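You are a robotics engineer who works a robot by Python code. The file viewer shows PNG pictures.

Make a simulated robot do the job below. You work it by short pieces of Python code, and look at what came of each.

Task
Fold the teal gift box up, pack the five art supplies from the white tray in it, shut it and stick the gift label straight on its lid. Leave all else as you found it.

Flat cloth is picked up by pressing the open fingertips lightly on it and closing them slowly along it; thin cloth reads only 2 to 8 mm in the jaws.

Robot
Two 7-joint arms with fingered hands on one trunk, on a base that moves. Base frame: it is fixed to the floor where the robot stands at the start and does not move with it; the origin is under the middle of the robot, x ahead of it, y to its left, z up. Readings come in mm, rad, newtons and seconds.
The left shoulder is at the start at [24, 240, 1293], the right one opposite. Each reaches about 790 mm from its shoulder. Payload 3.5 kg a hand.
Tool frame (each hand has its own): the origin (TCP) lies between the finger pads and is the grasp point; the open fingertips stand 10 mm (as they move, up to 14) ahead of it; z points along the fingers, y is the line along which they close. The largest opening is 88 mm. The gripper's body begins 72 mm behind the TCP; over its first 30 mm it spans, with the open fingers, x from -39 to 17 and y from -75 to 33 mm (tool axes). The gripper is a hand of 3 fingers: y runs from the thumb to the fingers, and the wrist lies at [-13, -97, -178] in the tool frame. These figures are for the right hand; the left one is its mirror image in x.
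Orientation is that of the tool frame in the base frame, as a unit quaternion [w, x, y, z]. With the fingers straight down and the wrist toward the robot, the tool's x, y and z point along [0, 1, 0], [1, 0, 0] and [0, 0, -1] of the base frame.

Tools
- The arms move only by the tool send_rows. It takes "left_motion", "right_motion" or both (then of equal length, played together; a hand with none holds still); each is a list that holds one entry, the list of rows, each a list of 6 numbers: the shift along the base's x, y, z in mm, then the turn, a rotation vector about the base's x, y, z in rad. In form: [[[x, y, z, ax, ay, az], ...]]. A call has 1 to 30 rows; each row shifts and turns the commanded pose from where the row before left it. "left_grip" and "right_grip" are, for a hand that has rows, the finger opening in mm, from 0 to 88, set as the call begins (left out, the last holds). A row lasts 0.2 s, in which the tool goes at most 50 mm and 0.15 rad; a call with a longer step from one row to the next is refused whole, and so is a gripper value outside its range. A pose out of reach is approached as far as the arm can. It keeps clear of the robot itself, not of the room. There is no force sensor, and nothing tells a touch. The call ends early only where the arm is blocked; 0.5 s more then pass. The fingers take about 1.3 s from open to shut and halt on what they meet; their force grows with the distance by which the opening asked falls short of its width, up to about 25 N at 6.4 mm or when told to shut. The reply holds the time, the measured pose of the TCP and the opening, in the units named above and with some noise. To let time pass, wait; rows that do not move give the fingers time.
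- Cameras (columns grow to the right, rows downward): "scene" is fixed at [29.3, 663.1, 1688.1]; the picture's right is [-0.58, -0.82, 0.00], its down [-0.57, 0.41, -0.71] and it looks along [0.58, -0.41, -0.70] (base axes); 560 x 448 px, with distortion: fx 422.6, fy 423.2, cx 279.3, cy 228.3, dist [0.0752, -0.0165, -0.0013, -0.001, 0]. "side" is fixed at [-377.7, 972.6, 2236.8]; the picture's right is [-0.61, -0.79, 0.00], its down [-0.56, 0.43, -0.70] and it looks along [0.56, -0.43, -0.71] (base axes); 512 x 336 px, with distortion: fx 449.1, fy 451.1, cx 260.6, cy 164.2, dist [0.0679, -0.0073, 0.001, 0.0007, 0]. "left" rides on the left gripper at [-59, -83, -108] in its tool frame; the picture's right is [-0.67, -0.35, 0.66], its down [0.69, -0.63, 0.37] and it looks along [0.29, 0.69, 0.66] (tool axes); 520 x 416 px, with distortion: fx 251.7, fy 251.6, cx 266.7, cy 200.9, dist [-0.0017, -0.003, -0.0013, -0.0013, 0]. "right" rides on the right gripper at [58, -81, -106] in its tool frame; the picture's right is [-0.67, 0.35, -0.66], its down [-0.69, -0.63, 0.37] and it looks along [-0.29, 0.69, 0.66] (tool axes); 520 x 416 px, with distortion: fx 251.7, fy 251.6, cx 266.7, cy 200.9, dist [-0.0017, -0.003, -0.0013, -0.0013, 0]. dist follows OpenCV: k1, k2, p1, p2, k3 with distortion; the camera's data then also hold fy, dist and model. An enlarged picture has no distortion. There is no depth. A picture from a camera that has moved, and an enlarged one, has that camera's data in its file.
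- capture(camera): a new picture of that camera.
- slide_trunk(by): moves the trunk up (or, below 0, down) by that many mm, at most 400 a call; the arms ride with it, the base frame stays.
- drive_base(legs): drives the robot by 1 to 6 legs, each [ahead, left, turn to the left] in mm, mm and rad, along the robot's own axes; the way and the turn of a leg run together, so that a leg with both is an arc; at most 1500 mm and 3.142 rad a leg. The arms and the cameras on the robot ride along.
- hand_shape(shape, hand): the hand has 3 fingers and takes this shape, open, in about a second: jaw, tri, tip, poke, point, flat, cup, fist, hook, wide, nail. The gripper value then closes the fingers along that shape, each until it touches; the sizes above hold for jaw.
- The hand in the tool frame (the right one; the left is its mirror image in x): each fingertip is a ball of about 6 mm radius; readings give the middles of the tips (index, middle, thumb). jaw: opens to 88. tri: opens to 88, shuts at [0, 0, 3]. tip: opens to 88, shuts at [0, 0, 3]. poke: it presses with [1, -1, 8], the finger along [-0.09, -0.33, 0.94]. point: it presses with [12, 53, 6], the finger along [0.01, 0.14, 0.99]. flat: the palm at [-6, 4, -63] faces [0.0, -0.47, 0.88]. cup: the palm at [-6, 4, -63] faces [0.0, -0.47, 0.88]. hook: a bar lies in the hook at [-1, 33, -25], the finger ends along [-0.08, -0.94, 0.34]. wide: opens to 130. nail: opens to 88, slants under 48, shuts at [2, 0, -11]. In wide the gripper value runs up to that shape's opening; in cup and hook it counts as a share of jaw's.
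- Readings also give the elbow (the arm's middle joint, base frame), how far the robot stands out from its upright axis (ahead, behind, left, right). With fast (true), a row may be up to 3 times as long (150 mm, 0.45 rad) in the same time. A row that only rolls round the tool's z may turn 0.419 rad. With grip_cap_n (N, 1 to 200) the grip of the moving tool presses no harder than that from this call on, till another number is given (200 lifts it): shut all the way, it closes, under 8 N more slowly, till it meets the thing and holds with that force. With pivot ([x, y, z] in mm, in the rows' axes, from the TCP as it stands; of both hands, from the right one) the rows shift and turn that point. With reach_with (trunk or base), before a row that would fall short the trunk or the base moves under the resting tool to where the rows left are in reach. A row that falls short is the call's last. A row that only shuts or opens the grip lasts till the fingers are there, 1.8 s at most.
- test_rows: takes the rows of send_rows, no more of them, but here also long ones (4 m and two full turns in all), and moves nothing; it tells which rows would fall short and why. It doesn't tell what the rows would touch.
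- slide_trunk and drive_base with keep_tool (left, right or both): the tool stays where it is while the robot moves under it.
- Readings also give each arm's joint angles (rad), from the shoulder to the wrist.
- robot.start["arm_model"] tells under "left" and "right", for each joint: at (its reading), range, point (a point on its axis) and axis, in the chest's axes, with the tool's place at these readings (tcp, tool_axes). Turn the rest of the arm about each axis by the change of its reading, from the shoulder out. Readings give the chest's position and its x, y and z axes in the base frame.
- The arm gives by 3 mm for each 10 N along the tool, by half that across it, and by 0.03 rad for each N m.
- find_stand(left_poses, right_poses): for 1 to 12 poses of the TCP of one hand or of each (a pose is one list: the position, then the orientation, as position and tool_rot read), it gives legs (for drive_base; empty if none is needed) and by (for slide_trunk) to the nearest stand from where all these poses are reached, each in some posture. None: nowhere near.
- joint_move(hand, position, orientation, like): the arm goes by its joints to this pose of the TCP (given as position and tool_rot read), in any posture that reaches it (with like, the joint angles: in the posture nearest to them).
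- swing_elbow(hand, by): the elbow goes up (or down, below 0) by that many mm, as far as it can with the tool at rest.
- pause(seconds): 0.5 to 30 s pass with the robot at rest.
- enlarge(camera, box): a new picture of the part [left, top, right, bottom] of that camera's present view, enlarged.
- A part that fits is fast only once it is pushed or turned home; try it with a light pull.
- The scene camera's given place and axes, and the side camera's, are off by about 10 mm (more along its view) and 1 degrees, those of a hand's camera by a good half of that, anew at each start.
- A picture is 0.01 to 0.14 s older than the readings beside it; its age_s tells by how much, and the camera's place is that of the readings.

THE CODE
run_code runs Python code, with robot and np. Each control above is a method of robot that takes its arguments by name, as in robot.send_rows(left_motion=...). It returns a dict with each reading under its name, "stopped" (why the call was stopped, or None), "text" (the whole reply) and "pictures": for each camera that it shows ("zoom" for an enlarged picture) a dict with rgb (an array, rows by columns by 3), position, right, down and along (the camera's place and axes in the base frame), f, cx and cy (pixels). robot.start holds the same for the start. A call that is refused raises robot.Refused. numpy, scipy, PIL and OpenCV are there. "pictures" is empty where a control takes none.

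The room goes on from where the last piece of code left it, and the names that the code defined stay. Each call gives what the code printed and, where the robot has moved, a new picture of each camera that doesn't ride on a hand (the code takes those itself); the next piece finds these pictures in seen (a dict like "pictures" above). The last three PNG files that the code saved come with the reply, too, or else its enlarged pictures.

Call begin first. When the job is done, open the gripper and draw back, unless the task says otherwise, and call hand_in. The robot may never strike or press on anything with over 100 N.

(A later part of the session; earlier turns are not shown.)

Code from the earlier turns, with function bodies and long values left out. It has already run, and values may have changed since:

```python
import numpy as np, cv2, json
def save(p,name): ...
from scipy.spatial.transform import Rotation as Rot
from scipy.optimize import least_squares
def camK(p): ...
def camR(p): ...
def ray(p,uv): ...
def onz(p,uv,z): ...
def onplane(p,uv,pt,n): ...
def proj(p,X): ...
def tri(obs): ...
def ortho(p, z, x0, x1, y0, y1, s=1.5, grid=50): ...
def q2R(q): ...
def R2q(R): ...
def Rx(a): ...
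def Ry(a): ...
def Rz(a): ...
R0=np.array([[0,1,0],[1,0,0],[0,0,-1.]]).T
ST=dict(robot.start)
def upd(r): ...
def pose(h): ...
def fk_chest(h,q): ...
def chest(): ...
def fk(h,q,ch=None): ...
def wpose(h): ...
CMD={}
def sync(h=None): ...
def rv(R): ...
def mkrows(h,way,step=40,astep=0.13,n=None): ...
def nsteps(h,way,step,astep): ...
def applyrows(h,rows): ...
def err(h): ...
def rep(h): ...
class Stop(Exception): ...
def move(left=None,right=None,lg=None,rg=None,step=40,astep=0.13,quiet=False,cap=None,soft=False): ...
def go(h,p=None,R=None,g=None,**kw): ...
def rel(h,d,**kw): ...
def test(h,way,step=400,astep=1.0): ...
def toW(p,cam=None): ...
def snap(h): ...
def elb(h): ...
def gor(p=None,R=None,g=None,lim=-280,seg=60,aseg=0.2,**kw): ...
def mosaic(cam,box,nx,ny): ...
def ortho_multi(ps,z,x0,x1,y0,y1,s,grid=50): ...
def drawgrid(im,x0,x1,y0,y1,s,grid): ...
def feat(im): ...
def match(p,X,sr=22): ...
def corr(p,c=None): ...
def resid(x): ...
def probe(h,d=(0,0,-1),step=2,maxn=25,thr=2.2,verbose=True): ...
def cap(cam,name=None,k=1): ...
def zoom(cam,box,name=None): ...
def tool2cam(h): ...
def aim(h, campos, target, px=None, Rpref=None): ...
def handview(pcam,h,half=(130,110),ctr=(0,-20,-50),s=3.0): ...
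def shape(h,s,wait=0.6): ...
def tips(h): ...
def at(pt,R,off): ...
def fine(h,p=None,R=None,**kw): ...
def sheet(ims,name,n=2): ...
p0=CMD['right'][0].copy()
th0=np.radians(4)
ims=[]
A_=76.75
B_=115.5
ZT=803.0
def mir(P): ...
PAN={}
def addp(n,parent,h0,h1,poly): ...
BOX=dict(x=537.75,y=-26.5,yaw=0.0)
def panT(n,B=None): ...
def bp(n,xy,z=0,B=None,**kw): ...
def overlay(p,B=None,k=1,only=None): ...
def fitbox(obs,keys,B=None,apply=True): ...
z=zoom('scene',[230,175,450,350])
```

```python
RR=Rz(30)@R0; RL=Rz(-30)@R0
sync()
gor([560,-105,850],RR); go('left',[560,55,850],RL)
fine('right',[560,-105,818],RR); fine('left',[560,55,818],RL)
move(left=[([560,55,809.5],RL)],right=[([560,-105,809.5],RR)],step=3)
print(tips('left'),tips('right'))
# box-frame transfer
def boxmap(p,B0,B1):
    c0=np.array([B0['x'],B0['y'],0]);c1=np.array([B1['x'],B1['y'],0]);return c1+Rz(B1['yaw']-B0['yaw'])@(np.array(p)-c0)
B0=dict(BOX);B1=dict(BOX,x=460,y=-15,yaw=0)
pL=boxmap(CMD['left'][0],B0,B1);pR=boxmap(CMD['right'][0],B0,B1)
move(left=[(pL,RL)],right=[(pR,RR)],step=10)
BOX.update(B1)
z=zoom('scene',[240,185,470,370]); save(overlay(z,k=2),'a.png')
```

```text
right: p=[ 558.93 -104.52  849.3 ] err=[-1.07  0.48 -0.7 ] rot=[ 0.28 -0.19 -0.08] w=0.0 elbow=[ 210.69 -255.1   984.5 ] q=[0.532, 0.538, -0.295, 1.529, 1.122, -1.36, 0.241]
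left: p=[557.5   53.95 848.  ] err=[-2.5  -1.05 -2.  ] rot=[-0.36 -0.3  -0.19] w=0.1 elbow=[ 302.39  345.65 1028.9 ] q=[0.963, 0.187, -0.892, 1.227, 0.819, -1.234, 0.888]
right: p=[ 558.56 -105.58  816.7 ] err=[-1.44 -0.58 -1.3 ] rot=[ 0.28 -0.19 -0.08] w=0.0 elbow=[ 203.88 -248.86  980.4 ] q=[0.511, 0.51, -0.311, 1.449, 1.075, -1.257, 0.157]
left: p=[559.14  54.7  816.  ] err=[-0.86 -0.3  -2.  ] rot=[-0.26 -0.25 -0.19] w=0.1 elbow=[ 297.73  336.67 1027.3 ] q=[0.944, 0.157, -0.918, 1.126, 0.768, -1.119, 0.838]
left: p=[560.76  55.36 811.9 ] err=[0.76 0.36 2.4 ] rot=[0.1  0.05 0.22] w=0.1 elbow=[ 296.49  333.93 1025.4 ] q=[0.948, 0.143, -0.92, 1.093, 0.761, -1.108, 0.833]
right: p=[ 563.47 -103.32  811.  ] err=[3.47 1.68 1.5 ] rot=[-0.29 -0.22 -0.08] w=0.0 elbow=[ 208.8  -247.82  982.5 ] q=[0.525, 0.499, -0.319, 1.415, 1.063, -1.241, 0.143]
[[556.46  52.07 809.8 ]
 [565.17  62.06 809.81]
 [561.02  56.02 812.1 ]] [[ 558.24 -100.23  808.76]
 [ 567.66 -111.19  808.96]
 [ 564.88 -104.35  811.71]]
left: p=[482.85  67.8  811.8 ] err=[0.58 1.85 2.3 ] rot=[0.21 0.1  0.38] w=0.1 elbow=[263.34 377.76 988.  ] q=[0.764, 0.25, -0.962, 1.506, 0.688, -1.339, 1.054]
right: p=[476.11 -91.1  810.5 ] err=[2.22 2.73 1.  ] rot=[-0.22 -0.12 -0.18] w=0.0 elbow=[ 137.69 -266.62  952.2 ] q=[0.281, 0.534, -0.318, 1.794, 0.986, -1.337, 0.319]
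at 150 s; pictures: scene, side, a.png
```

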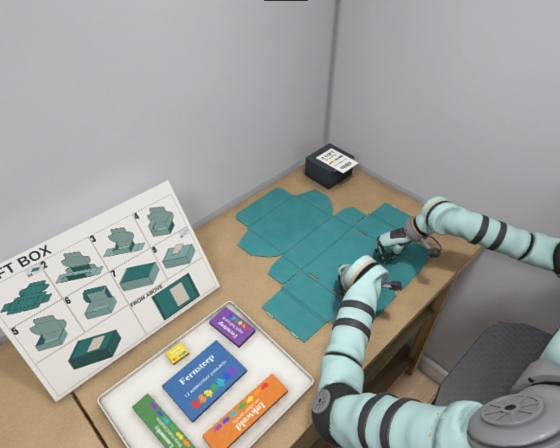

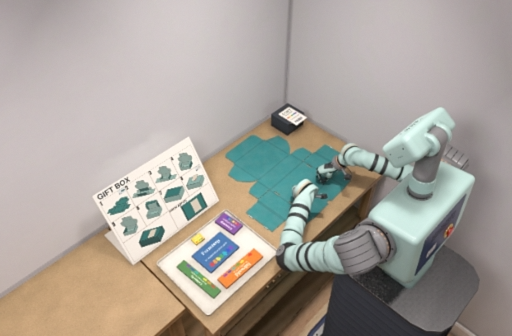

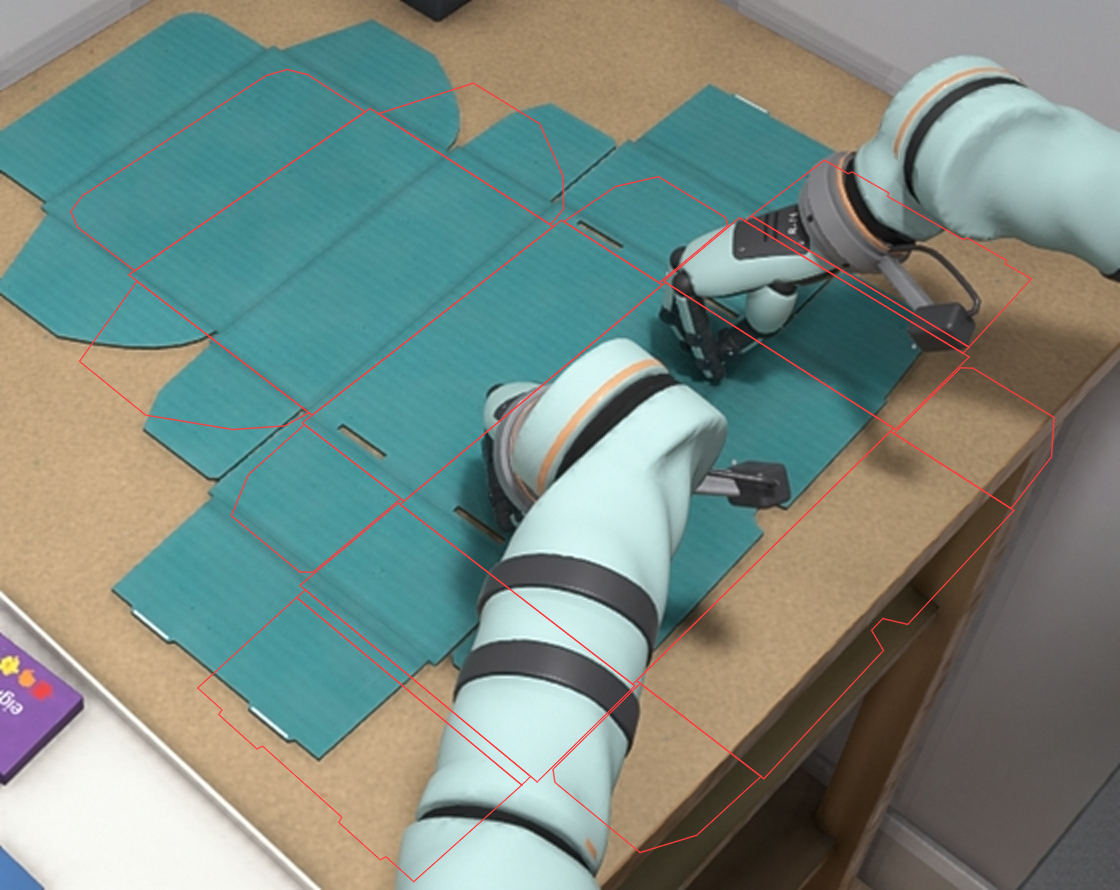

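```python
BOX.update(B0)
move(left=[(CMD['left'][0]+[0,0,25],RL)],right=[(CMD['right'][0]+[0,0,25],RR)],lg=80,rg=80,quiet=True)
upd(robot.pause(seconds=0.8)); sync()
move(left=[([560,55,825],RL)],right=[([560,-105,825],RR)])
upd(robot.pause(seconds=0.5)); sync()
print(ST['left_fingertips'],ST['right_fingertips'])
move(left=[([560,55,807.5],RL)],right=[([560,-105,807.5],RR)],step=3)
print(tips('left'),tips('right'),ST['left_fingertips'],ST['right_fingertips'])
pL=boxmap(CMD['left'][0],B0,B1);pR=boxmap(CMD['right'][0],B0,B1)
move(left=[(pL,Rz(-3)@RL)],right=[(pR,Rz(-3)@RR)],step=10)
BOX.update(B1)
z=zoom('scene',[240,185,470,370]); save(overlay(z,k=2),'a.png')
```

```text
left: p=[561.25  54.57 824.5 ] err=[ 1.25 -0.43 -0.5 ] rot=[ 0.05  0.15 -0.35] w=79.3 elbow=[ 300.03  334.58 1026.  ] q=[0.949, 0.162, -0.904, 1.147, 0.785, -1.155, 0.84]
right: p=[ 562.14 -103.41  823.3 ] err=[ 2.14  1.59 -1.7 ] rot=[-0.16 -0.03  0.07] w=80.8 elbow=[ 209.36 -247.5   985.2 ] q=[0.529, 0.517, -0.316, 1.459, 1.086, -1.286, 0.185]
[[-5.3, 45.6, 2.9], [9.6, 46.3, 2.9], [-0.1, -47.2, 1.5]] [[5.3, 45.9, 3.6], [-10.6, 44.6, 4.6], [-0.4, -46.7, 2.2]]
left: p=[558.93  55.95 811.1 ] err=[-1.07  0.95  3.6 ] rot=[-0.37 -0.81 -0.19] w=79.0 elbow=[ 295.44  335.62 1023.6 ] q=[0.934, 0.152, -0.918, 1.114, 0.745, -1.096, 0.827]
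right: p=[ 558.03 -107.62  813.7 ] err=[-1.97 -2.62  6.2 ] rot=[-0.01 -0.41 -0.18] w=80.7 elbow=[ 204.37 -250.86  977.3 ] q=[0.513, 0.511, -0.318, 1.431, 1.072, -1.232, 0.14]
[[595.72  28.42 808.9 ]
 [603.34  41.57 810.52]
 [518.11  79.59 808.87]] [[ 595.25  -80.2   810.37]
 [ 603.11  -93.33  811.82]
 [ 517.73 -131.19  811.21]] [[-5.3, 45.6, 2.9], [9.9, 45.6, 1.3], [-0.1, -47.2, 1.5]] [[5.3, 45.9, 3.6], [-10.0, 46.2, 2.2], [-0.4, -46.7, 2.2]]
left: p=[481.7   67.58 812.5 ] err=[-0.56  1.63  5.  ] rot=[-0.46 -1.21 -0.24] w=80.3 elbow=[260.66 385.17 988.2 ] q=[0.756, 0.272, -0.967, 1.524, 0.688, -1.283, 0.983]
right: p=[470.58 -97.92 812.3 ] err=[-3.32 -4.08  4.8 ] rot=[-0.02 -0.41  0.36] w=80.7 elbow=[ 128.8  -265.82  953.6 ] q=[0.253, 0.534, -0.304, 1.822, 0.956, -1.344, 0.365]
at 156 s; pictures: scene, side, a.png
```

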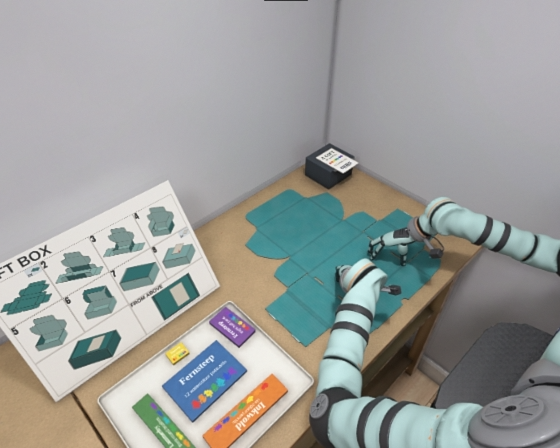

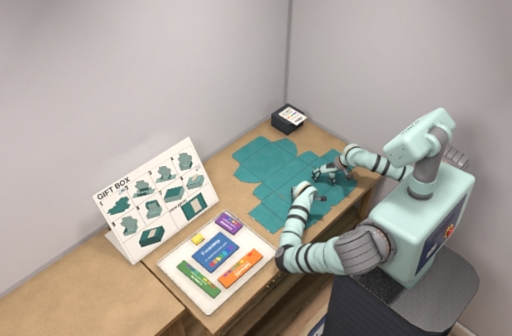

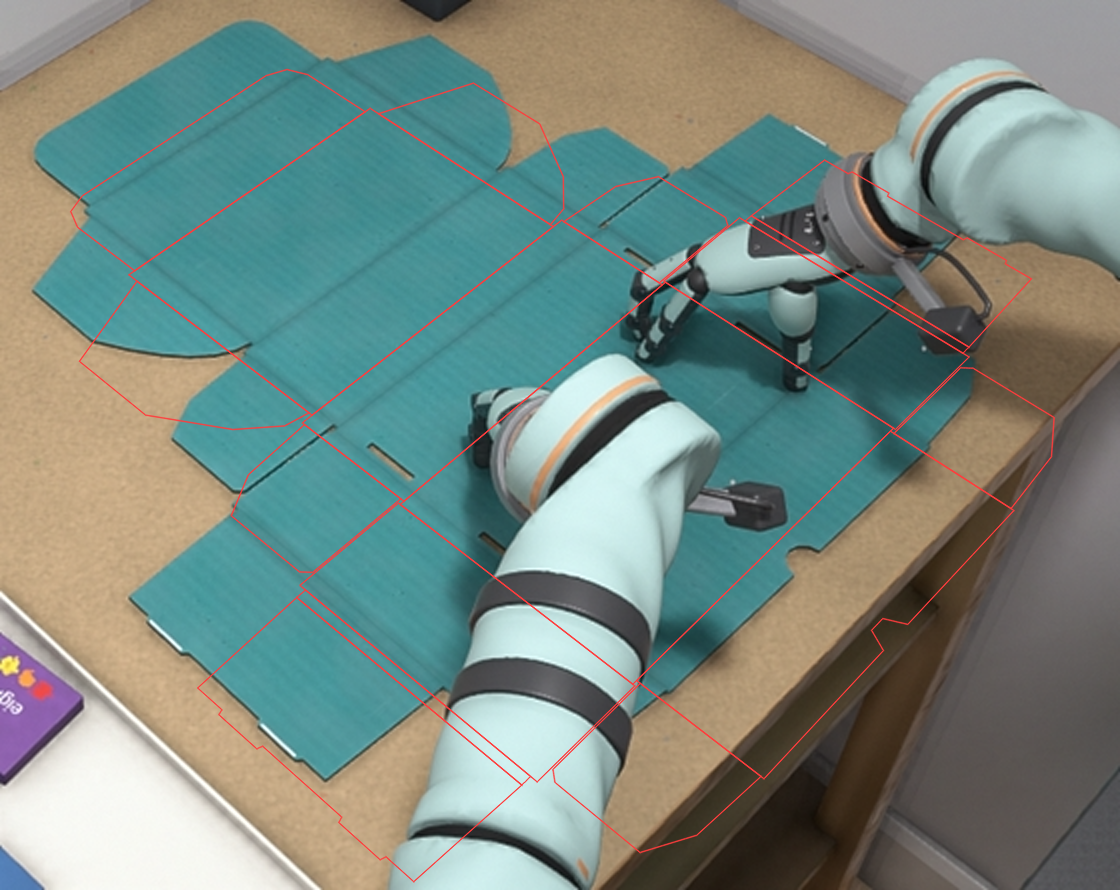

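```python
def px(c,r,k=2): return ((c+.5)/k-.5,(r+.5)/k-.5)
fitbox([(z,'iL',(71,270),px(130,598)),(z,'iL',(-71,270),px(325,777)),(z,'dL',(271,170.3),px(34,290)),(z,'iR',(71,-270),px(769,114)),(z,'dR',(271,-170.3),px(430,36))],['x','y','yaw'])
move(left=[(CMD['left'][0]+[0,0,45],RL)],right=[(CMD['right'][0]+[0,0,45],RR)],quiet=True)
shape('left','poke');shape('right','poke');sync()
print(ST['left_fingertips'],ST['right_fingertips'])
aL=bp('iL',(72+15,228)); aR=bp('iR',(72+15,-228)); print(aL,aR)
print(test('left',[([aL[0],aL[1],850],R0),([aL[0],aL[1],809],R0),([aL[0]-160,aL[1],809],R0)]))
print(test('right',[([aR[0],aR[1],850],R0),([aR[0],aR[1],809],R0),([aR[0]-160,aR[1],809],R0)]))
```

```text
{'x': 516.0, 'y': -25.4, 'yaw': -1.5} resid [-0.5 -0.9  0.5  1.6 -0.6 -0.2  0.2 -0.6  0.4 -0.9]
[[-2.3, 1.0, 1.4], [7.3, -3.4, -38.6], [-5.4, -2.4, -33.7]] [[1.9, -0.8, 2.2], [-7.5, -2.8, -40.0], [6.2, -2.9, -34.1]]
[608.94 200.24 803.  ] [ 597.  -255.6  803. ]
every row is in reach
left fingertips at the last pose, as now bent (base frame): [[414.0, 266.0, 807.0], [409.0, 274.0, 848.0], [411.0, 263.0, 843.0]]
every row is in reach
right fingertips at the last pose, as now bent (base frame): [[472.0, -181.0, 807.0], [470.0, -191.0, 849.0], [468.0, -177.0, 843.0]]
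at 162 s; pictures: scene, side
```

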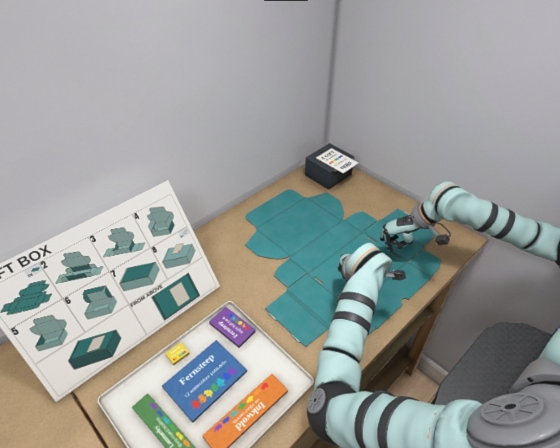

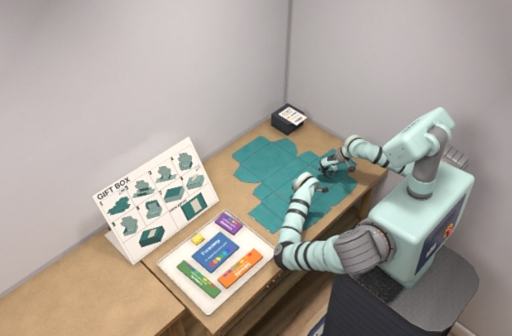

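```python
aL=bp('iL',(73+14,212)); aR=bp('iR',(73+14,-212))
RR=Rz(-10)@R0; RL=R0
fine('right',at([aR[0],aR[1],840],RR,ST['right_fingertips'][0]),RR); fine('left',at([aL[0],aL[1],840],RL,ST['left_fingertips'][0]),RL)
tl=lambda p:at(p,RL,ST['left_fingertips'][0]); tr=lambda p:at(p,RR,ST['right_fingertips'][0])
move(left=[(tl([aL[0],aL[1],806]),RL)],right=[(tr([aR[0],aR[1],806]),RR)],step=6)
print(tips('left')[0],tips('right')[0])
move(left=[(tl([520,aL[1],806]),RL)],right=[(tr([520,aR[1],806]),RR)],step=10)
print(tips('left')[0],tips('right')[0])
BOX.update(x=520-5-73,yaw=0)
z=zoom('scene',[250,195,490,385]); save(overlay(z,k=2),'a.png')
```

```text
right: p=[ 598.17 -240.33  841.2 ] err=[ 0.29  1.28 -1.  ] rot=[0.44 0.17 0.43] w=0.1 elbow=[ 211.76 -261.14  991.6 ] q=[0.553, 0.539, -0.117, 1.332, 0.763, -1.347, 0.705]
left: p=[606.17 186.67 840.1 ] err=[-1.35  0.12 -1.3 ] rot=[-0.16  0.01  0.08] w=0.0 elbow=[ 288.73  391.05 1017.8 ] q=[0.86, 0.309, -0.723, 1.265, 0.672, -1.428, 1.269]
left: p=[609.6  185.32 807.9 ] err=[ 2.08 -1.23  0.5 ] rot=[ 0.27  0.38 -0.08] w=0.0 elbow=[ 291.06  380.86 1015.3 ] q=[0.864, 0.274, -0.756, 1.14, 0.613, -1.306, 1.234]
right: p=[ 597.8  -241.39  811.2 ] err=[-0.15 -0.17  2.1 ] rot=[-0.29  0.21 -0.3 ] w=0.1 elbow=[ 212.27 -251.5   987.2 ] q=[0.541, 0.518, -0.141, 1.262, 0.698, -1.248, 0.688]
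[610.58 183.03 806.48] [ 597.27 -239.79  808.09]
left: p=[522.94 187.3  810.7 ] err=[3.94 0.75 3.3 ] rot=[ 0.26  0.22 -0.08] w=0.0 elbow=[237.78 415.21 975.2 ] q=[0.637, 0.346, -0.768, 1.578, 0.583, -1.574, 1.414]
right: p=[ 520.59 -240.5   811.2 ] err=[0.06 0.72 2.1 ] rot=[-0.39  0.15 -0.46] w=0.1 elbow=[ 137.32 -272.74  960.4 ] q=[0.288, 0.546, -0.094, 1.627, 0.717, -1.377, 0.787]
[524.52 185.81 807.49] [ 522.32 -237.69  808.28]
at 173 s; pictures: scene, side, a.png
```

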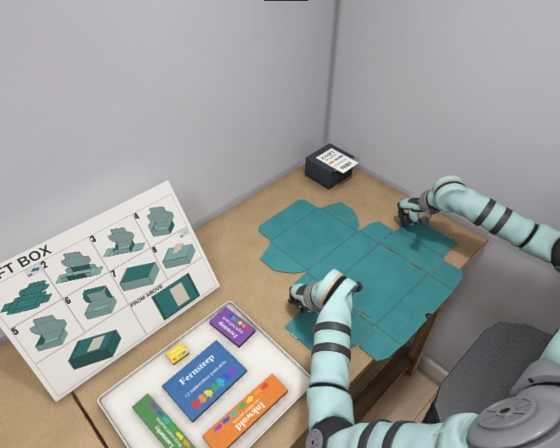

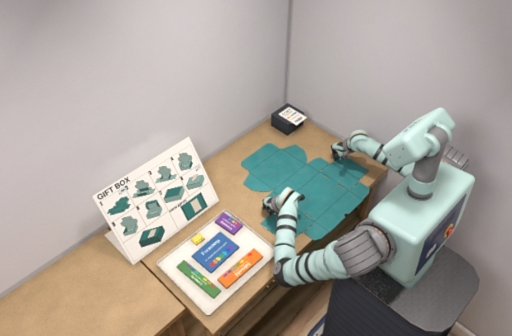

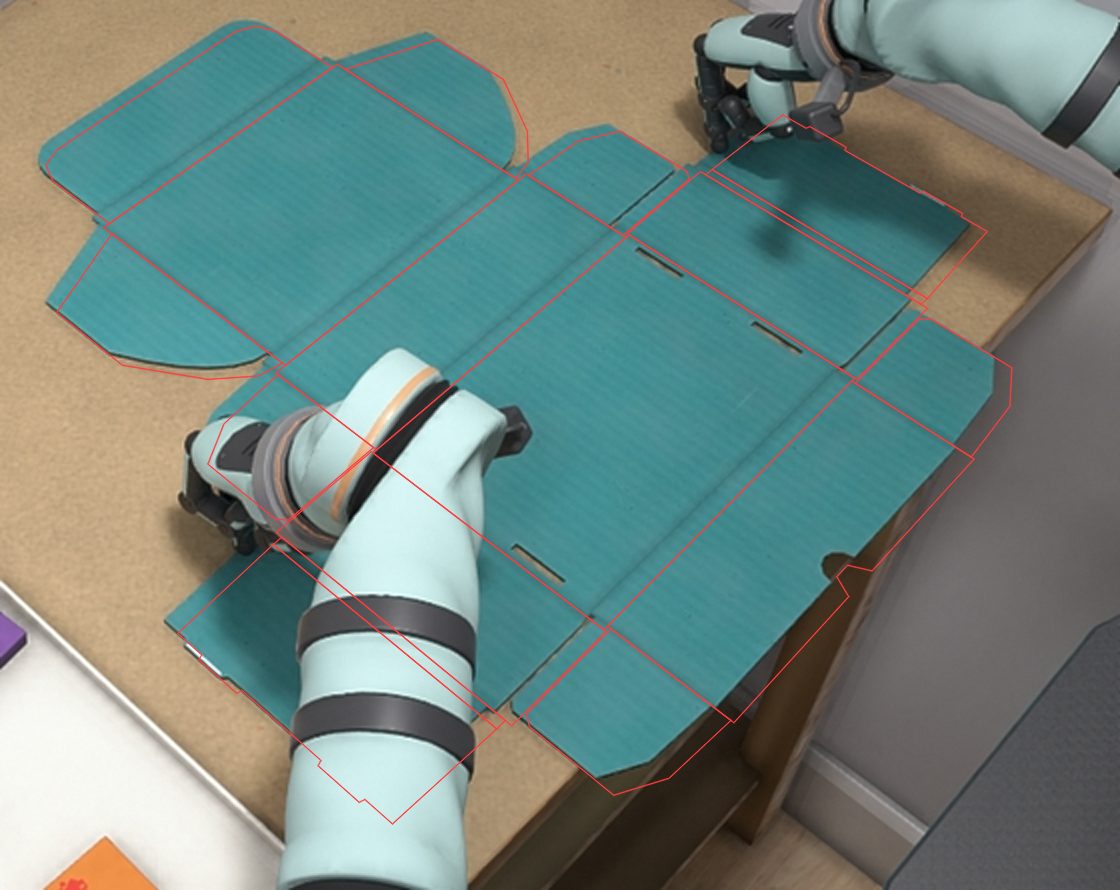

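```python
fitbox([(z,'iL',(71,270),px(165,621)),(z,'dL',(271,170.3),px(47,302)),(z,'iR',(-71,-270),px(969,225)),(z,'dR',(271,-170.3),px(428,32)),(z,'eFL',(-134,184.7),px(596,776))],['x','y','yaw'])
a=cap('left');b=cap('right'); sheet([overlay(a),overlay(b),zoom('left',[220,180,340,290]),zoom('right',[190,180,310,290])],'a.png')
```

```text
{'x': 452.1, 'y': -26.2, 'yaw': -0.0} resid [-0.5 -0.9 -0.7 -0.2  1.6 -1.6 -0.7 -0.4  0.2  1.7]
at 173 s; pictures: a.png
```

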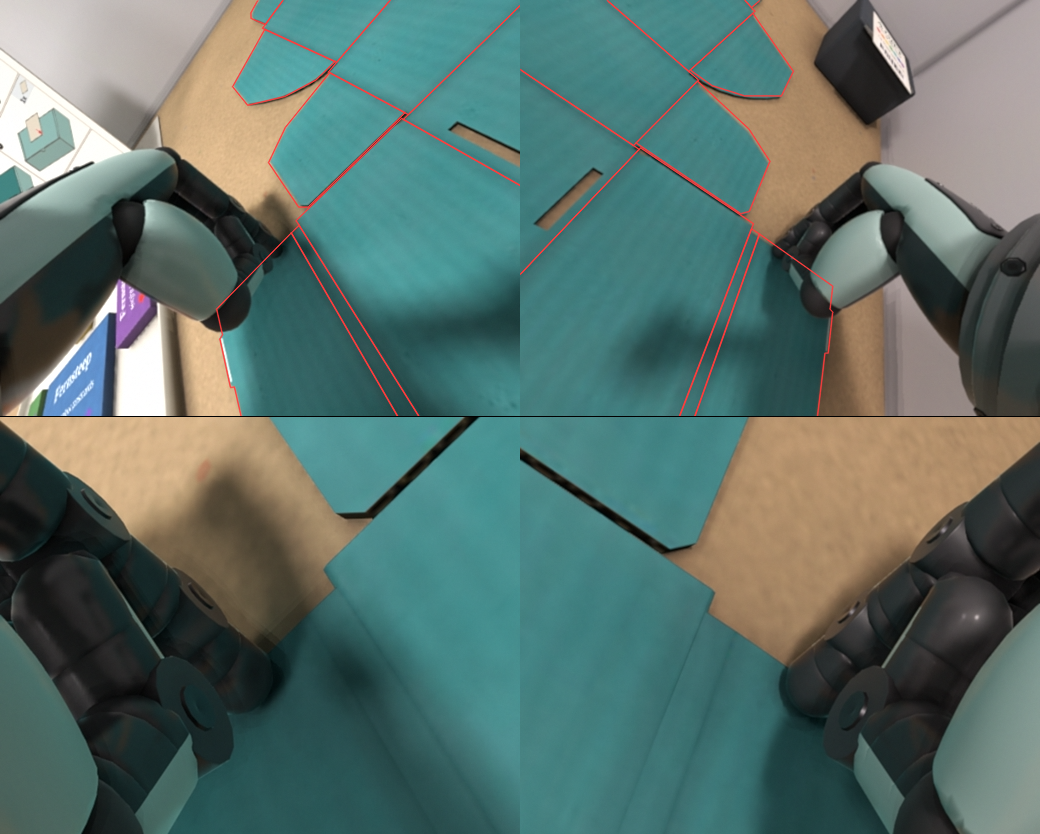

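```python
move(left=[(CMD['left'][0]+[-40,0,0],RL)],right=[(CMD['right'][0]+[-40,0,0],RR)],step=10)
move(left=[(CMD['left'][0]+[-38,0,0],RL)],right=[(CMD['right'][0]+[-38,0,0],RR)],step=10)
move(left=[(CMD['left'][0]+[5,0,70],RL)],right=[(CMD['right'][0]+[5,0,70],RR)],step=20)
r=upd(robot.drive_base(legs=[[-110,-10,0]])); upd(robot.pause(seconds=0.5)); sync(); rep('left');rep('right'); print(ST['robot x, y, heading'],ST['stands out'])
BOX.update(x=374)
a=cap('left');b=cap('right'); sheet([overlay(a),overlay(b)],'a.png')
z=zoom('scene',[260,200,510,400]); save(overlay(z,k=2),'b.png')
```

```text
left: p=[481.3 186.5 810.5] err=[ 2.3  -0.05  3.1 ] rot=[0.41 0.05 0.01] w=0.0 elbow=[212.37 426.73 961.3 ] q=[0.545, 0.367, -0.787, 1.733, 0.564, -1.67, 1.482]
right: p=[ 479.57 -241.19  812.2 ] err=[-0.95  0.03  3.1 ] rot=[-0.29  0.21 -0.46] w=0.1 elbow=[ 102.38 -277.94  952.9 ] q=[0.164, 0.559, -0.07, 1.78, 0.726, -1.415, 0.819]
left: p=[441.59 187.02 809.8 ] err=[0.59 0.47 2.4 ] rot=[0.41 0.05 0.08] w=0.0 elbow=[185.73 437.53 948.1 ] q=[0.456, 0.377, -0.815, 1.866, 0.538, -1.754, 1.541]
right: p=[ 441.79 -238.75  813.3 ] err=[-0.74  2.47  4.2 ] rot=[-0.23  0.12 -0.46] w=0.1 elbow=[  61.88 -282.46  952.7 ] q=[0.04, 0.565, -0.051, 1.916, 0.723, -1.433, 0.843]
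left: p=[446.87 185.17 879.7 ] err=[ 0.87 -1.38  2.3 ] rot=[ 0.35  0.3  -0.08] w=0.0 elbow=[198.89 417.02 948.4 ] q=[0.494, 0.312, -0.677, 2.002, 0.717, -2.051, 1.553]
right: p=[ 446.44 -240.7   880.8 ] err=[-1.09  0.52  1.7 ] rot=[-0.29  0.21 -0.46] w=0.1 elbow=[  82.83 -295.9   964.5 ] q=[0.108, 0.613, 0.024, 2.053, 0.913, -1.705, 0.958]
left: p=[338.18 177.18 880.5 ] err=[0. 0. 0.] rot=[0. 0. 0.] w=0.0 elbow=[ 91.64 411.73 949.9 ] q=[0.492, 0.316, -0.677, 2.002, 0.716, -2.04, 1.552]
right: p=[ 335.12 -250.    881.9 ] err=[0. 0. 0.] rot=[0. 0. 0.] w=0.1 elbow=[ -24.49 -304.82  963.1 ] q=[0.11, 0.613, 0.024, 2.051, 0.913, -1.705, 0.958]
[-116.5, 92.8, 0.147] [474.0, 250.0, 370.0, 485.0]
at 179 s; pictures: scene, side, a.png, b.png
```

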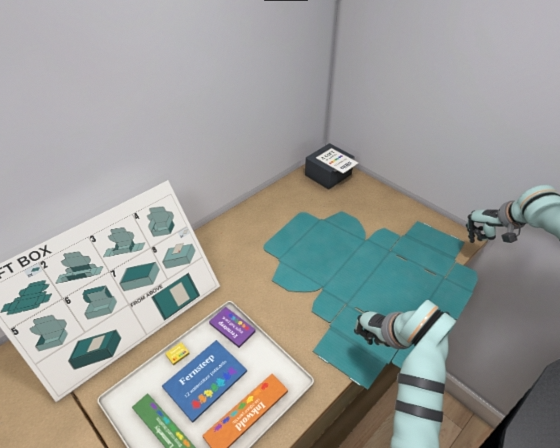

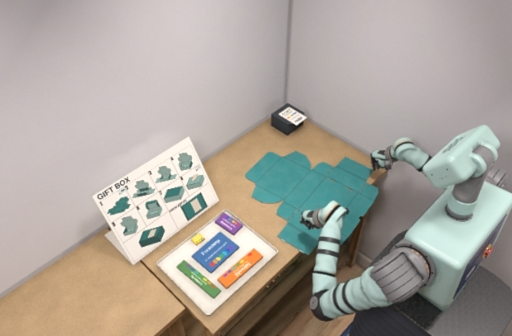

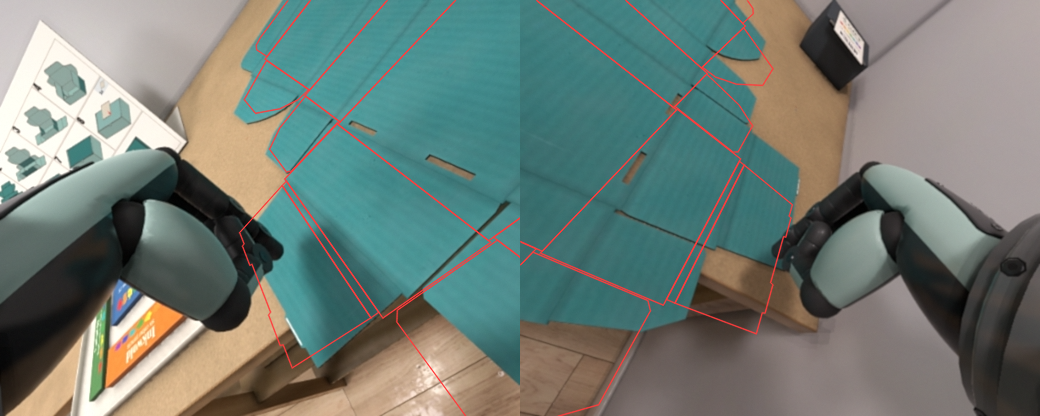

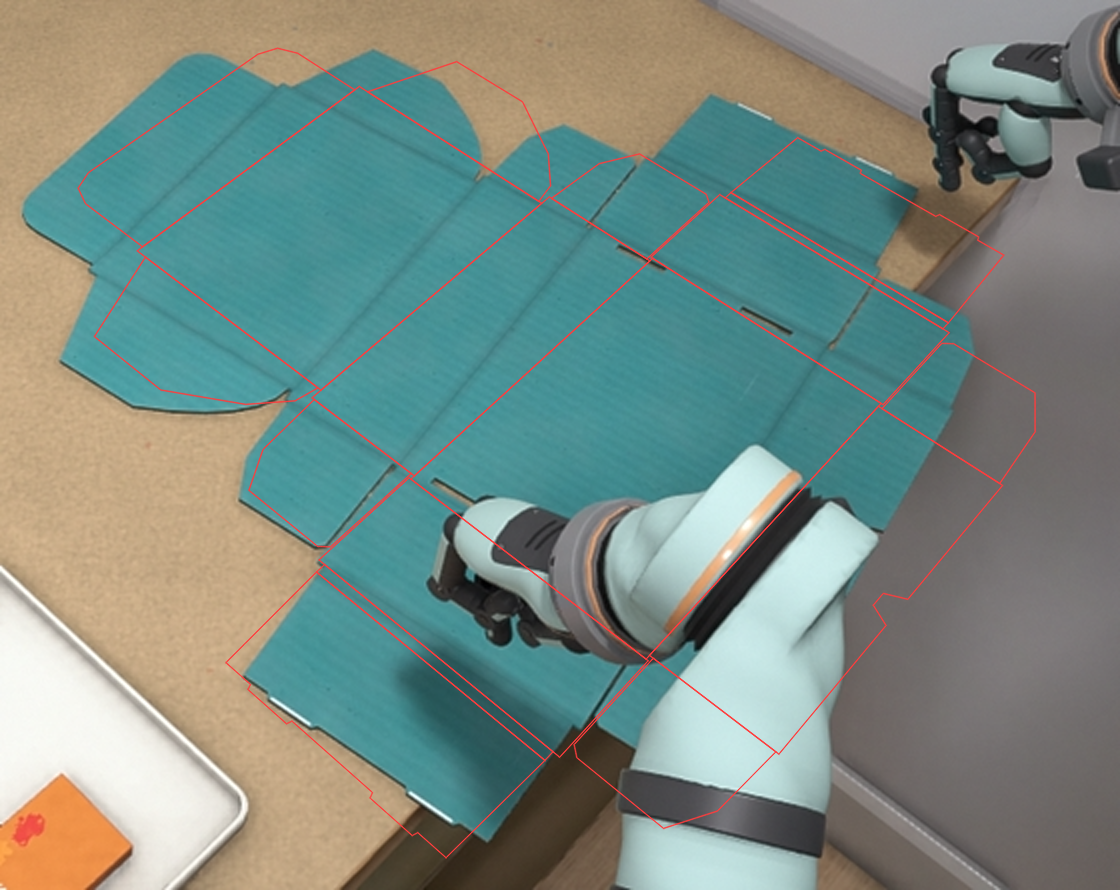

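```python
fitbox([(z,'iL',(71,270),px(244,677)),(z,'iL',(-71,270),px(487,840)),(z,'dL',(271,170.3),px(62,360)),(z,'iR',(-71,-270),px(918,189)),(z,'iR',(71,-270),px(711,95)),(z,'dR',(271,-170.3),px(373,50))],['x','y','yaw'])
r=upd(robot.swing_elbow(hand='right',by=-50)); rep('right'); print(ST['stands out'])
gor([400,-200,880])
b=cap('right','b.png',2); print(ST['stands out'])
```

```text
{'x': 400.3, 'y': -34.2, 'yaw': 7.8} resid [-0.8 -1.   0.7  1.3 -1.3  0.4  1.1 -0.5 -0.1 -1.   0.4 -0.5]
right: p=[ 337.07 -249.81  879.2 ] err=[ 1.95  0.2  -2.7 ] rot=[0. 0. 0.] w=0.1 elbow=[  -5.5  -186.23  917.4 ] q=[0.187, 0.159, 0.332, 2.056, 0.77, -1.89, 0.576]
[474.0, 249.0, 370.0, 403.0]
right: p=[ 402.13 -201.49  878.3 ] err=[ 2.13 -1.49 -1.7 ] rot=[-0.13  0.19  0.  ] w=0.1 elbow=[  44.53 -194.46  935.4 ] q=[0.34, 0.223, 0.129, 1.859, 0.661, -1.808, 0.742]
[540.0, 249.0, 370.0, 356.0]
at 182 s; pictures: scene, side, b.png
```

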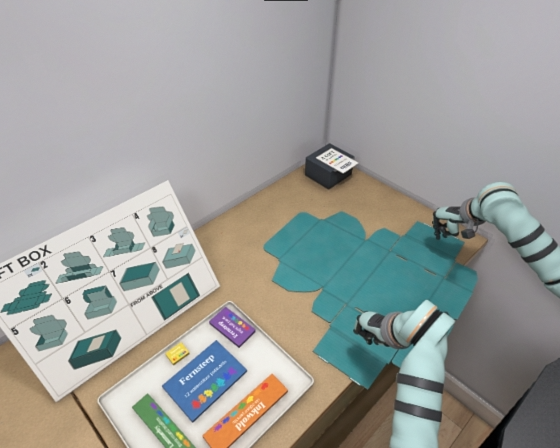

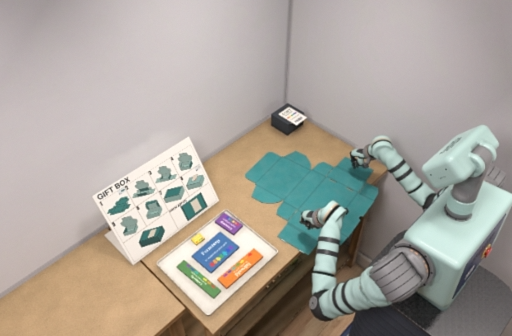

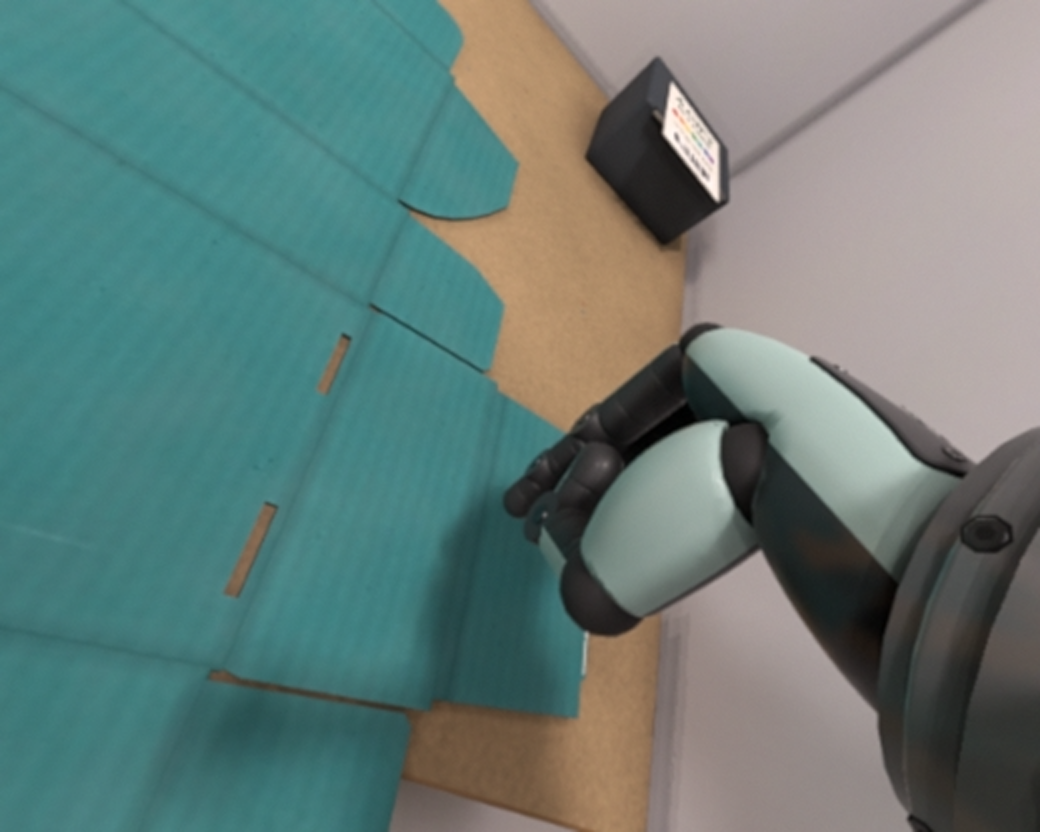

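```python
sc=cap('scene')
def vline(obs):
    A=[];bb=[]
    for p,uv in obs:
        v=ray(p,uv); n=np.array([-v[1],v[0]]);n/=np.linalg.norm(n);A.append(n);bb.append(n@p['position'][:2])
    return np.linalg.lstsq(np.array(A),np.array(bb),rcond=None)[0]
print(vline([(b,px(975,5)),(b,px(740,172)),(sc,(338,10)),(sc,(327,135))]))
aR=bp('iR',(73+14,-212)); print(aR, bp('iL',(73,212)))
sync()
fine('right',at([aR[0],aR[1],840],RR,ST['right_fingertips'][0]),RR)
aL=bp('iL',(73+10,212)); fine('left',at([aL[0],aL[1],840],RL,ST['left_fingertips'][0]),RL)
move(left=[(tl([aL[0],aL[1],806]),RL)],right=[(tr([aR[0],aR[1],805]),RR)],step=6)
print(tips('left')[0],tips('right')[0])
for u in (485,465,445):
    move(left=[(tl([aL[0]-5,aL[1],806]),RL)],right=[(tr([u,-240,805]),RR)],step=8,quiet=True); print(tips('left')[0],tips('right')[0],elb('right'))
BOX.update(x=372,y=-30,yaw=0)
z=zoom('scene',[260,200,510,400]); save(overlay(z,k=2),'b.png')
```

```text
[ 950.25 -386.14]
[ 515.27 -232.43  803.  ] [443.85 185.75 803.  ]
right: p=[ 511.74 -234.34  845.8 ] err=[-3.23 -0.23  3.6 ] rot=[-0.13  0.19 -0.13] w=0.1 elbow=[ 128.97 -215.53  984.5 ] q=[0.635, 0.344, 0.091, 1.236, 0.583, -1.388, 0.562]
left: p=[455.58 187.74 843.4 ] err=[ 2.32 -0.66  1.4 ] rot=[ 0.07 -0.09 -0.08] w=0.0 elbow=[154.65 401.75 994.3 ] q=[0.731, 0.342, -0.688, 1.489, 0.658, -1.567, 1.323]
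left: p=[451.44 187.79 809.3 ] err=[-1.83 -0.61  1.3 ] rot=[-0.03 -0.32 -0.08] w=0.0 elbow=[147.52 401.47 985.4 ] q=[0.702, 0.332, -0.726, 1.419, 0.579, -1.445, 1.306]
right: p=[ 517.25 -232.78  809.  ] err=[2.28 1.32 1.8 ] rot=[ 0.27 -0.37 -0.13] w=0.1 elbow=[ 129.59 -212.29  989.4 ] q=[0.641, 0.34, 0.056, 1.094, 0.534, -1.206, 0.51]
[451.94 186.49 807.3 ] [ 516.79 -230.86  807.21]
[448.08 185.05 805.92] [ 490.54 -241.25  806.63] [  98.5  -223.16  967.7 ]
[444.67 186.4  805.7 ] [ 460.9  -236.14  807.19] [  79.06 -221.29  950.1 ]
[444.76 186.46 807.39] [ 449.49 -237.81  805.9 ] [  66.04 -222.27  949.8 ]
at 194 s; pictures: scene, side, b.png
```

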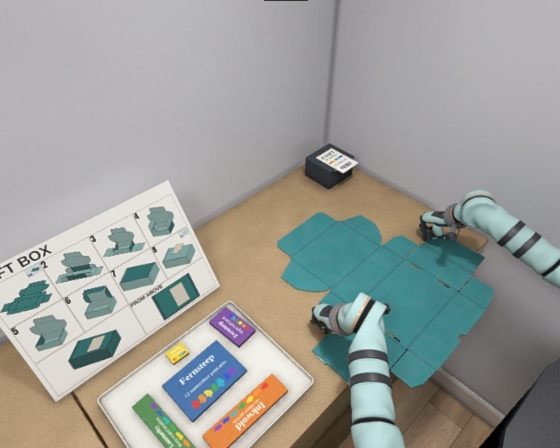

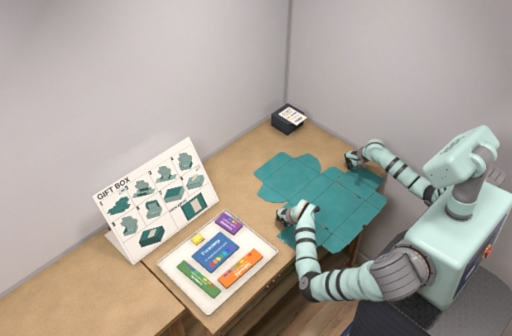

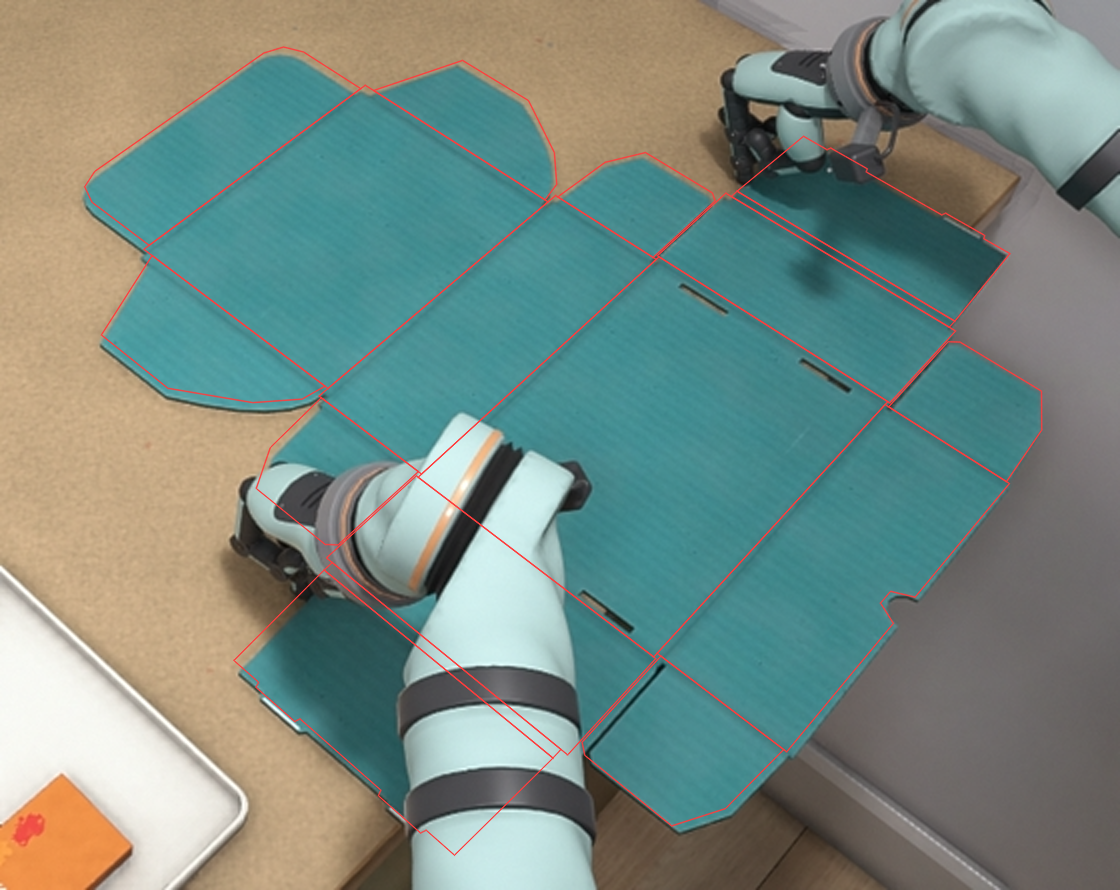

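```python
fitbox([(z,'iL',(71,270),px(239,672)),(z,'dL',(271,170.3),px(101,343)),(z,'iR',(-71,-270),px(1008,255)),(z,'eFL',(-134,184.7),px(680,829)),(z,'dR',(271,-170.3),px(461,66))],['x','y','yaw'])
HS={ # thumb MCP, IP, tip ; index PIP, DIP, tip ; middle PIP, DIP, tip
'jaw88':[(0,-39,-44),(0,-48,-16),(0,-50,1),(5,36,-29),(5,44,-9),(5,49,2),(-9,52,-34),(-9,52,-11),(-9,50,3)],
'jaw40':[(0,-34,-42),(0,-34,-14),(0,-26,3),(5,32,-30),(5,29,-8),(5,25,3),(-9,44,-30),(-9,35,-8),(-9,26,3)],
'jaw10':[(0,-30,-42),(0,-17,-15),(0,-8,2),(5,24,-29),(5,14,-8),(5,9,2),(-9,33,-27),(-9,21,-7),(-9,10,2)],
'jaw0':[(0,-27,-41),(0,-14,-14),(-1,-3,2),(5,17,-29),(5,9,-8),(4,3,3),(-9,27,-26),(-9,15,-7),(-9,3,2)],
'poke':[(5,-41,-44),(5,-19,-22),(5,-2,-34),(3,13,-30),(2,5,-9),(2,0,2.5),(-8,25,-26),(-8,1,-24),(-7,-3.5,-39)],
'point':[(14,-16,-42),(14,7,-23),(14,26,-22.5),(9,37,-30),(11,44,-9),(11.5,49.6,1.4),(-8,15,-30),(-8,-8,-33),(-8,-6,-49)],
'flat':[(25,5,-60),(31,33,-45),(34.5,48,-38),(8,50,-38),(9,66,-24),(10,78,-16.5),(-9,60,-44),(-9,78,-29),(-9,88.4,-16)],
'wide':[(0,-37,-42),(0,-56,-22),(1,-70.6,-13.7),(5,56,-45),(5,67,-25),(5,70,-11.6),(-9,61,-48),(-9,70,-26),(-9.5,69.7,-10.3)]}
def hjoints(sh):
    if isinstance(sh,(int,float)):
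        ks=[0,10,40,88];a=np.array([HS['jaw%d'%k] for k in ks],float)
        return np.array([[np.interp(sh,ks,a[:,i,j]) for j in range(3)] for i in range(9)])
    return np.array(HS[sh],float)
def hspheres(h,sh):
    J=hjoints(sh); S=[]
    def capl(a,b,r,name,r2=None):
        a=np.array(a,float);b=np.array(b,float);n=max(2,int(np.linalg.norm(b-a)/4)+1)
        for t in np.linspace(0,1,n): S.append((a+(b-a)*t,r+(0 if r2 is None else (r2-r)*t),name))
    capl((8,-26,-78),J[0],13,'thMeta',10);capl(J[0],J[1],7.5,'th1');capl(J[1],J[2],6.5,'thTip',6)
    capl((6,24,-68),J[3],7.5,'ix1');capl(J[3],J[4],6.5,'ix2');capl(J[4],J[5],6,'ixTip')
    capl((-9,26,-68),J[6],7.5,'md1');capl(J[6],J[7],6.5,'md2');capl(J[7],J[8],6,'mdTip')
    for x in(-13,6): capl((x*1.3-3,-45,-98),(x,18,-71),14,'palm',11)
    capl((-13,-55,-121),(-13,-70,-142),37,'flange');capl((-13,-97,-178),(-13,-97,-178.1),52,'wrist')
    capl((62,-88,-115),(66,-96,-123),22,'cam');capl((20,-70,-130),(62,-90,-118),9,'camarm')
    C=np.array([s[0] for s in S]);r=np.array([s[1] for s in S]);nm=[s[2] for s in S]
    if h=='left': C[:,0]*=-1
    return C,r,nm
def poly_d(P,poly):
    # distance of 2d points to polygon (0 inside)
    d=np.full(len(P),1e9);ins=np.zeros(len(P),bool)
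    for i in range(len(poly)):
        a=poly[i];b=poly[(i+1)%len(poly)];ab=b-a;t=np.clip((P-a)@ab/(ab@ab),0,1);d=np.minimum(d,np.linalg.norm(P-a-t[:,None]*ab,axis=1))
        if a[1]!=b[1]: ins^=((a[1]>P[:,1])!=(b[1]>P[:,1]))&(P[:,0]<(b[0]-a[0])*(P[:,1]-a[1])/(b[1]-a[1])+a[0])
    d[ins]=0;return d
def boxd(X,lo,hi): return np.linalg.norm(np.maximum(np.maximum(np.array(lo)-X,X-np.array(hi)),0),axis=1)
def clear(h,sh,p,R,B=None,thr=4,other=None):
    C,r,nm=hspheres(h,sh);X=C@R.T+p;out={}
    def add(n,d):
        for part in set(nm):
            m=min(d[i] for i in range(len(nm)) if nm[i]==part)
            if m<thr+(10 if n in('wall','bwall','other','disp','tray') else 0): out[part+'-'+n]=round(float(m),1)
    for n,pa in PAN.items():
        T=panT(n,B);Lc=(X-T[:3,3])@T[:3,:3];d2=poly_d(Lc[:,:2],pa['poly'][:,:2]);dz=np.maximum(abs(Lc[:,2]+1.5)-1.5,0)
        d=np.hypot(d2,dz)-r
        if d.min()<thr: add(n,d)
    add('table',boxd(X,(327,-367,770),(940,1500,800))-r);add('wall',X[:,1]+383-r);add('bwall',947-X[:,0]-r)
    add('disp',boxd(X,(787,-336,800),(905,-215,880))-r)
    if other:
        C2,r2,_=hspheres('left' if h=='right' else 'right',other[0]);X2=C2@other[2].T+other[1]
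        add('other',(np.linalg.norm(X[:,None]-X2[None],axis=2)-r2[None]).min(1)-r)
    return out
def off(h,v): return np.array(v,float)*([-1,1,1] if h=='left' else 1)
RLh=Rz(-60)@R0; pLh=bp('base',(8,35))+[0,0,8]
Rf=Rz(10)@Ry(-32)@R0
def fpose(th,r=58,y=-55,B=None):
    return at(bp('F',(-A_-r,y),-3-6,B=B,F=th),Rf,HS['flat'][8])
for th in(-10,0,20,45,70,90,110,130):
    p=fpose(th);print(th,p,clear('right','flat',p,Rf,dict(BOX,F=max(th,0)),other=(70,pLh,RLh)),clear('left',70,pLh,RLh,dict(BOX,F=max(th,0))))
print(test('right',[([300,-150,900],Rf),(fpose(-10)+[-40,0,60],Rf),(fpose(-10)+[-40,0,0],Rf)]+[(fpose(t),Rf) for t in(-10,45,90,130)]))
print(test('left',[(pLh+[0,0,50],RLh),(pLh,RLh)]))
```

```text
{'x': 369.1, 'y': -28.6, 'yaw': 0.6} resid [-0.  -1.   0.2 -0.   0.5 -0.7  0.   1.7 -0.8 -1.1]
-10 [170.08 -87.67 723.63] {'md2-F': 3.4} {'thTip-base': 0.2, 'ixTip-base': -0.4, 'mdTip-base': -1.0, 'thTip-table': 3.2, 'ixTip-table': 2.6, 'mdTip-table': 2.0}
0 [167.89 -87.69 733.59] {'md2-F': -6.0, 'mdTip-F': -5.5} {'thTip-base': 0.2, 'ixTip-base': -0.4, 'mdTip-base': -1.0, 'thTip-table': 3.2, 'ixTip-table': 2.6, 'mdTip-table': 2.0}
20 [168.82 -87.68 753.88] {'md2-F': -0.4, 'mdTip-F': -0.0} {'thTip-base': 0.2, 'ixTip-base': -0.4, 'mdTip-base': -1.0, 'thTip-table': 3.2, 'ixTip-table': 2.6, 'mdTip-table': 2.0}
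45 [179.58 -87.57 776.8 ] {'mdTip-F': 0.0} {'thTip-base': 0.2, 'ixTip-base': -0.4, 'mdTip-base': -1.0, 'thTip-table': 3.2, 'ixTip-table': 2.6, 'mdTip-table': 2.0}
70 [199.01 -87.36 793.02] {'mdTip-F': -0.0} {'thTip-base': 0.2, 'ixTip-base': -0.4, 'mdTip-base': -1.0, 'thTip-table': 3.2, 'ixTip-table': 2.6, 'mdTip-table': 2.0}
90 [218.39 -87.16 799.09] {'mdTip-F': -0.0} {'thTip-base': 0.2, 'ixTip-base': -0.4, 'mdTip-base': -1.0, 'thTip-table': 3.2, 'ixTip-table': 2.6, 'mdTip-table': 2.0}
110 [238.68 -86.95 798.15] {'mdTip-F': -0.0} {'thTip-base': 0.2, 'ixTip-base': -0.4, 'mdTip-base': -1.0, 'thTip-table': 3.2, 'ixTip-table': 2.6, 'mdTip-table': 2.0}
130 [257.42 -86.75 790.34] {'mdTip-F': -0.0} {'thTip-base': 0.2, 'ixTip-base': -0.4, 'mdTip-base': -1.0, 'thTip-table': 3.2, 'ixTip-table': 2.6, 'mdTip-table': 2.0}
every row is in reach
right fingertips at the last pose, as now bent (base frame): [[268.0, -42.0, 786.0], [249.0, -59.0, 820.0], [247.0, -46.0, 816.0]]
every row is in reach
left fingertips at the last pose, as now bent (base frame): [[366.0, 66.0, 808.0], [373.0, 72.0, 848.0], [364.0, 65.0, 844.0]]
at 194 s; pictures: scene, side
```

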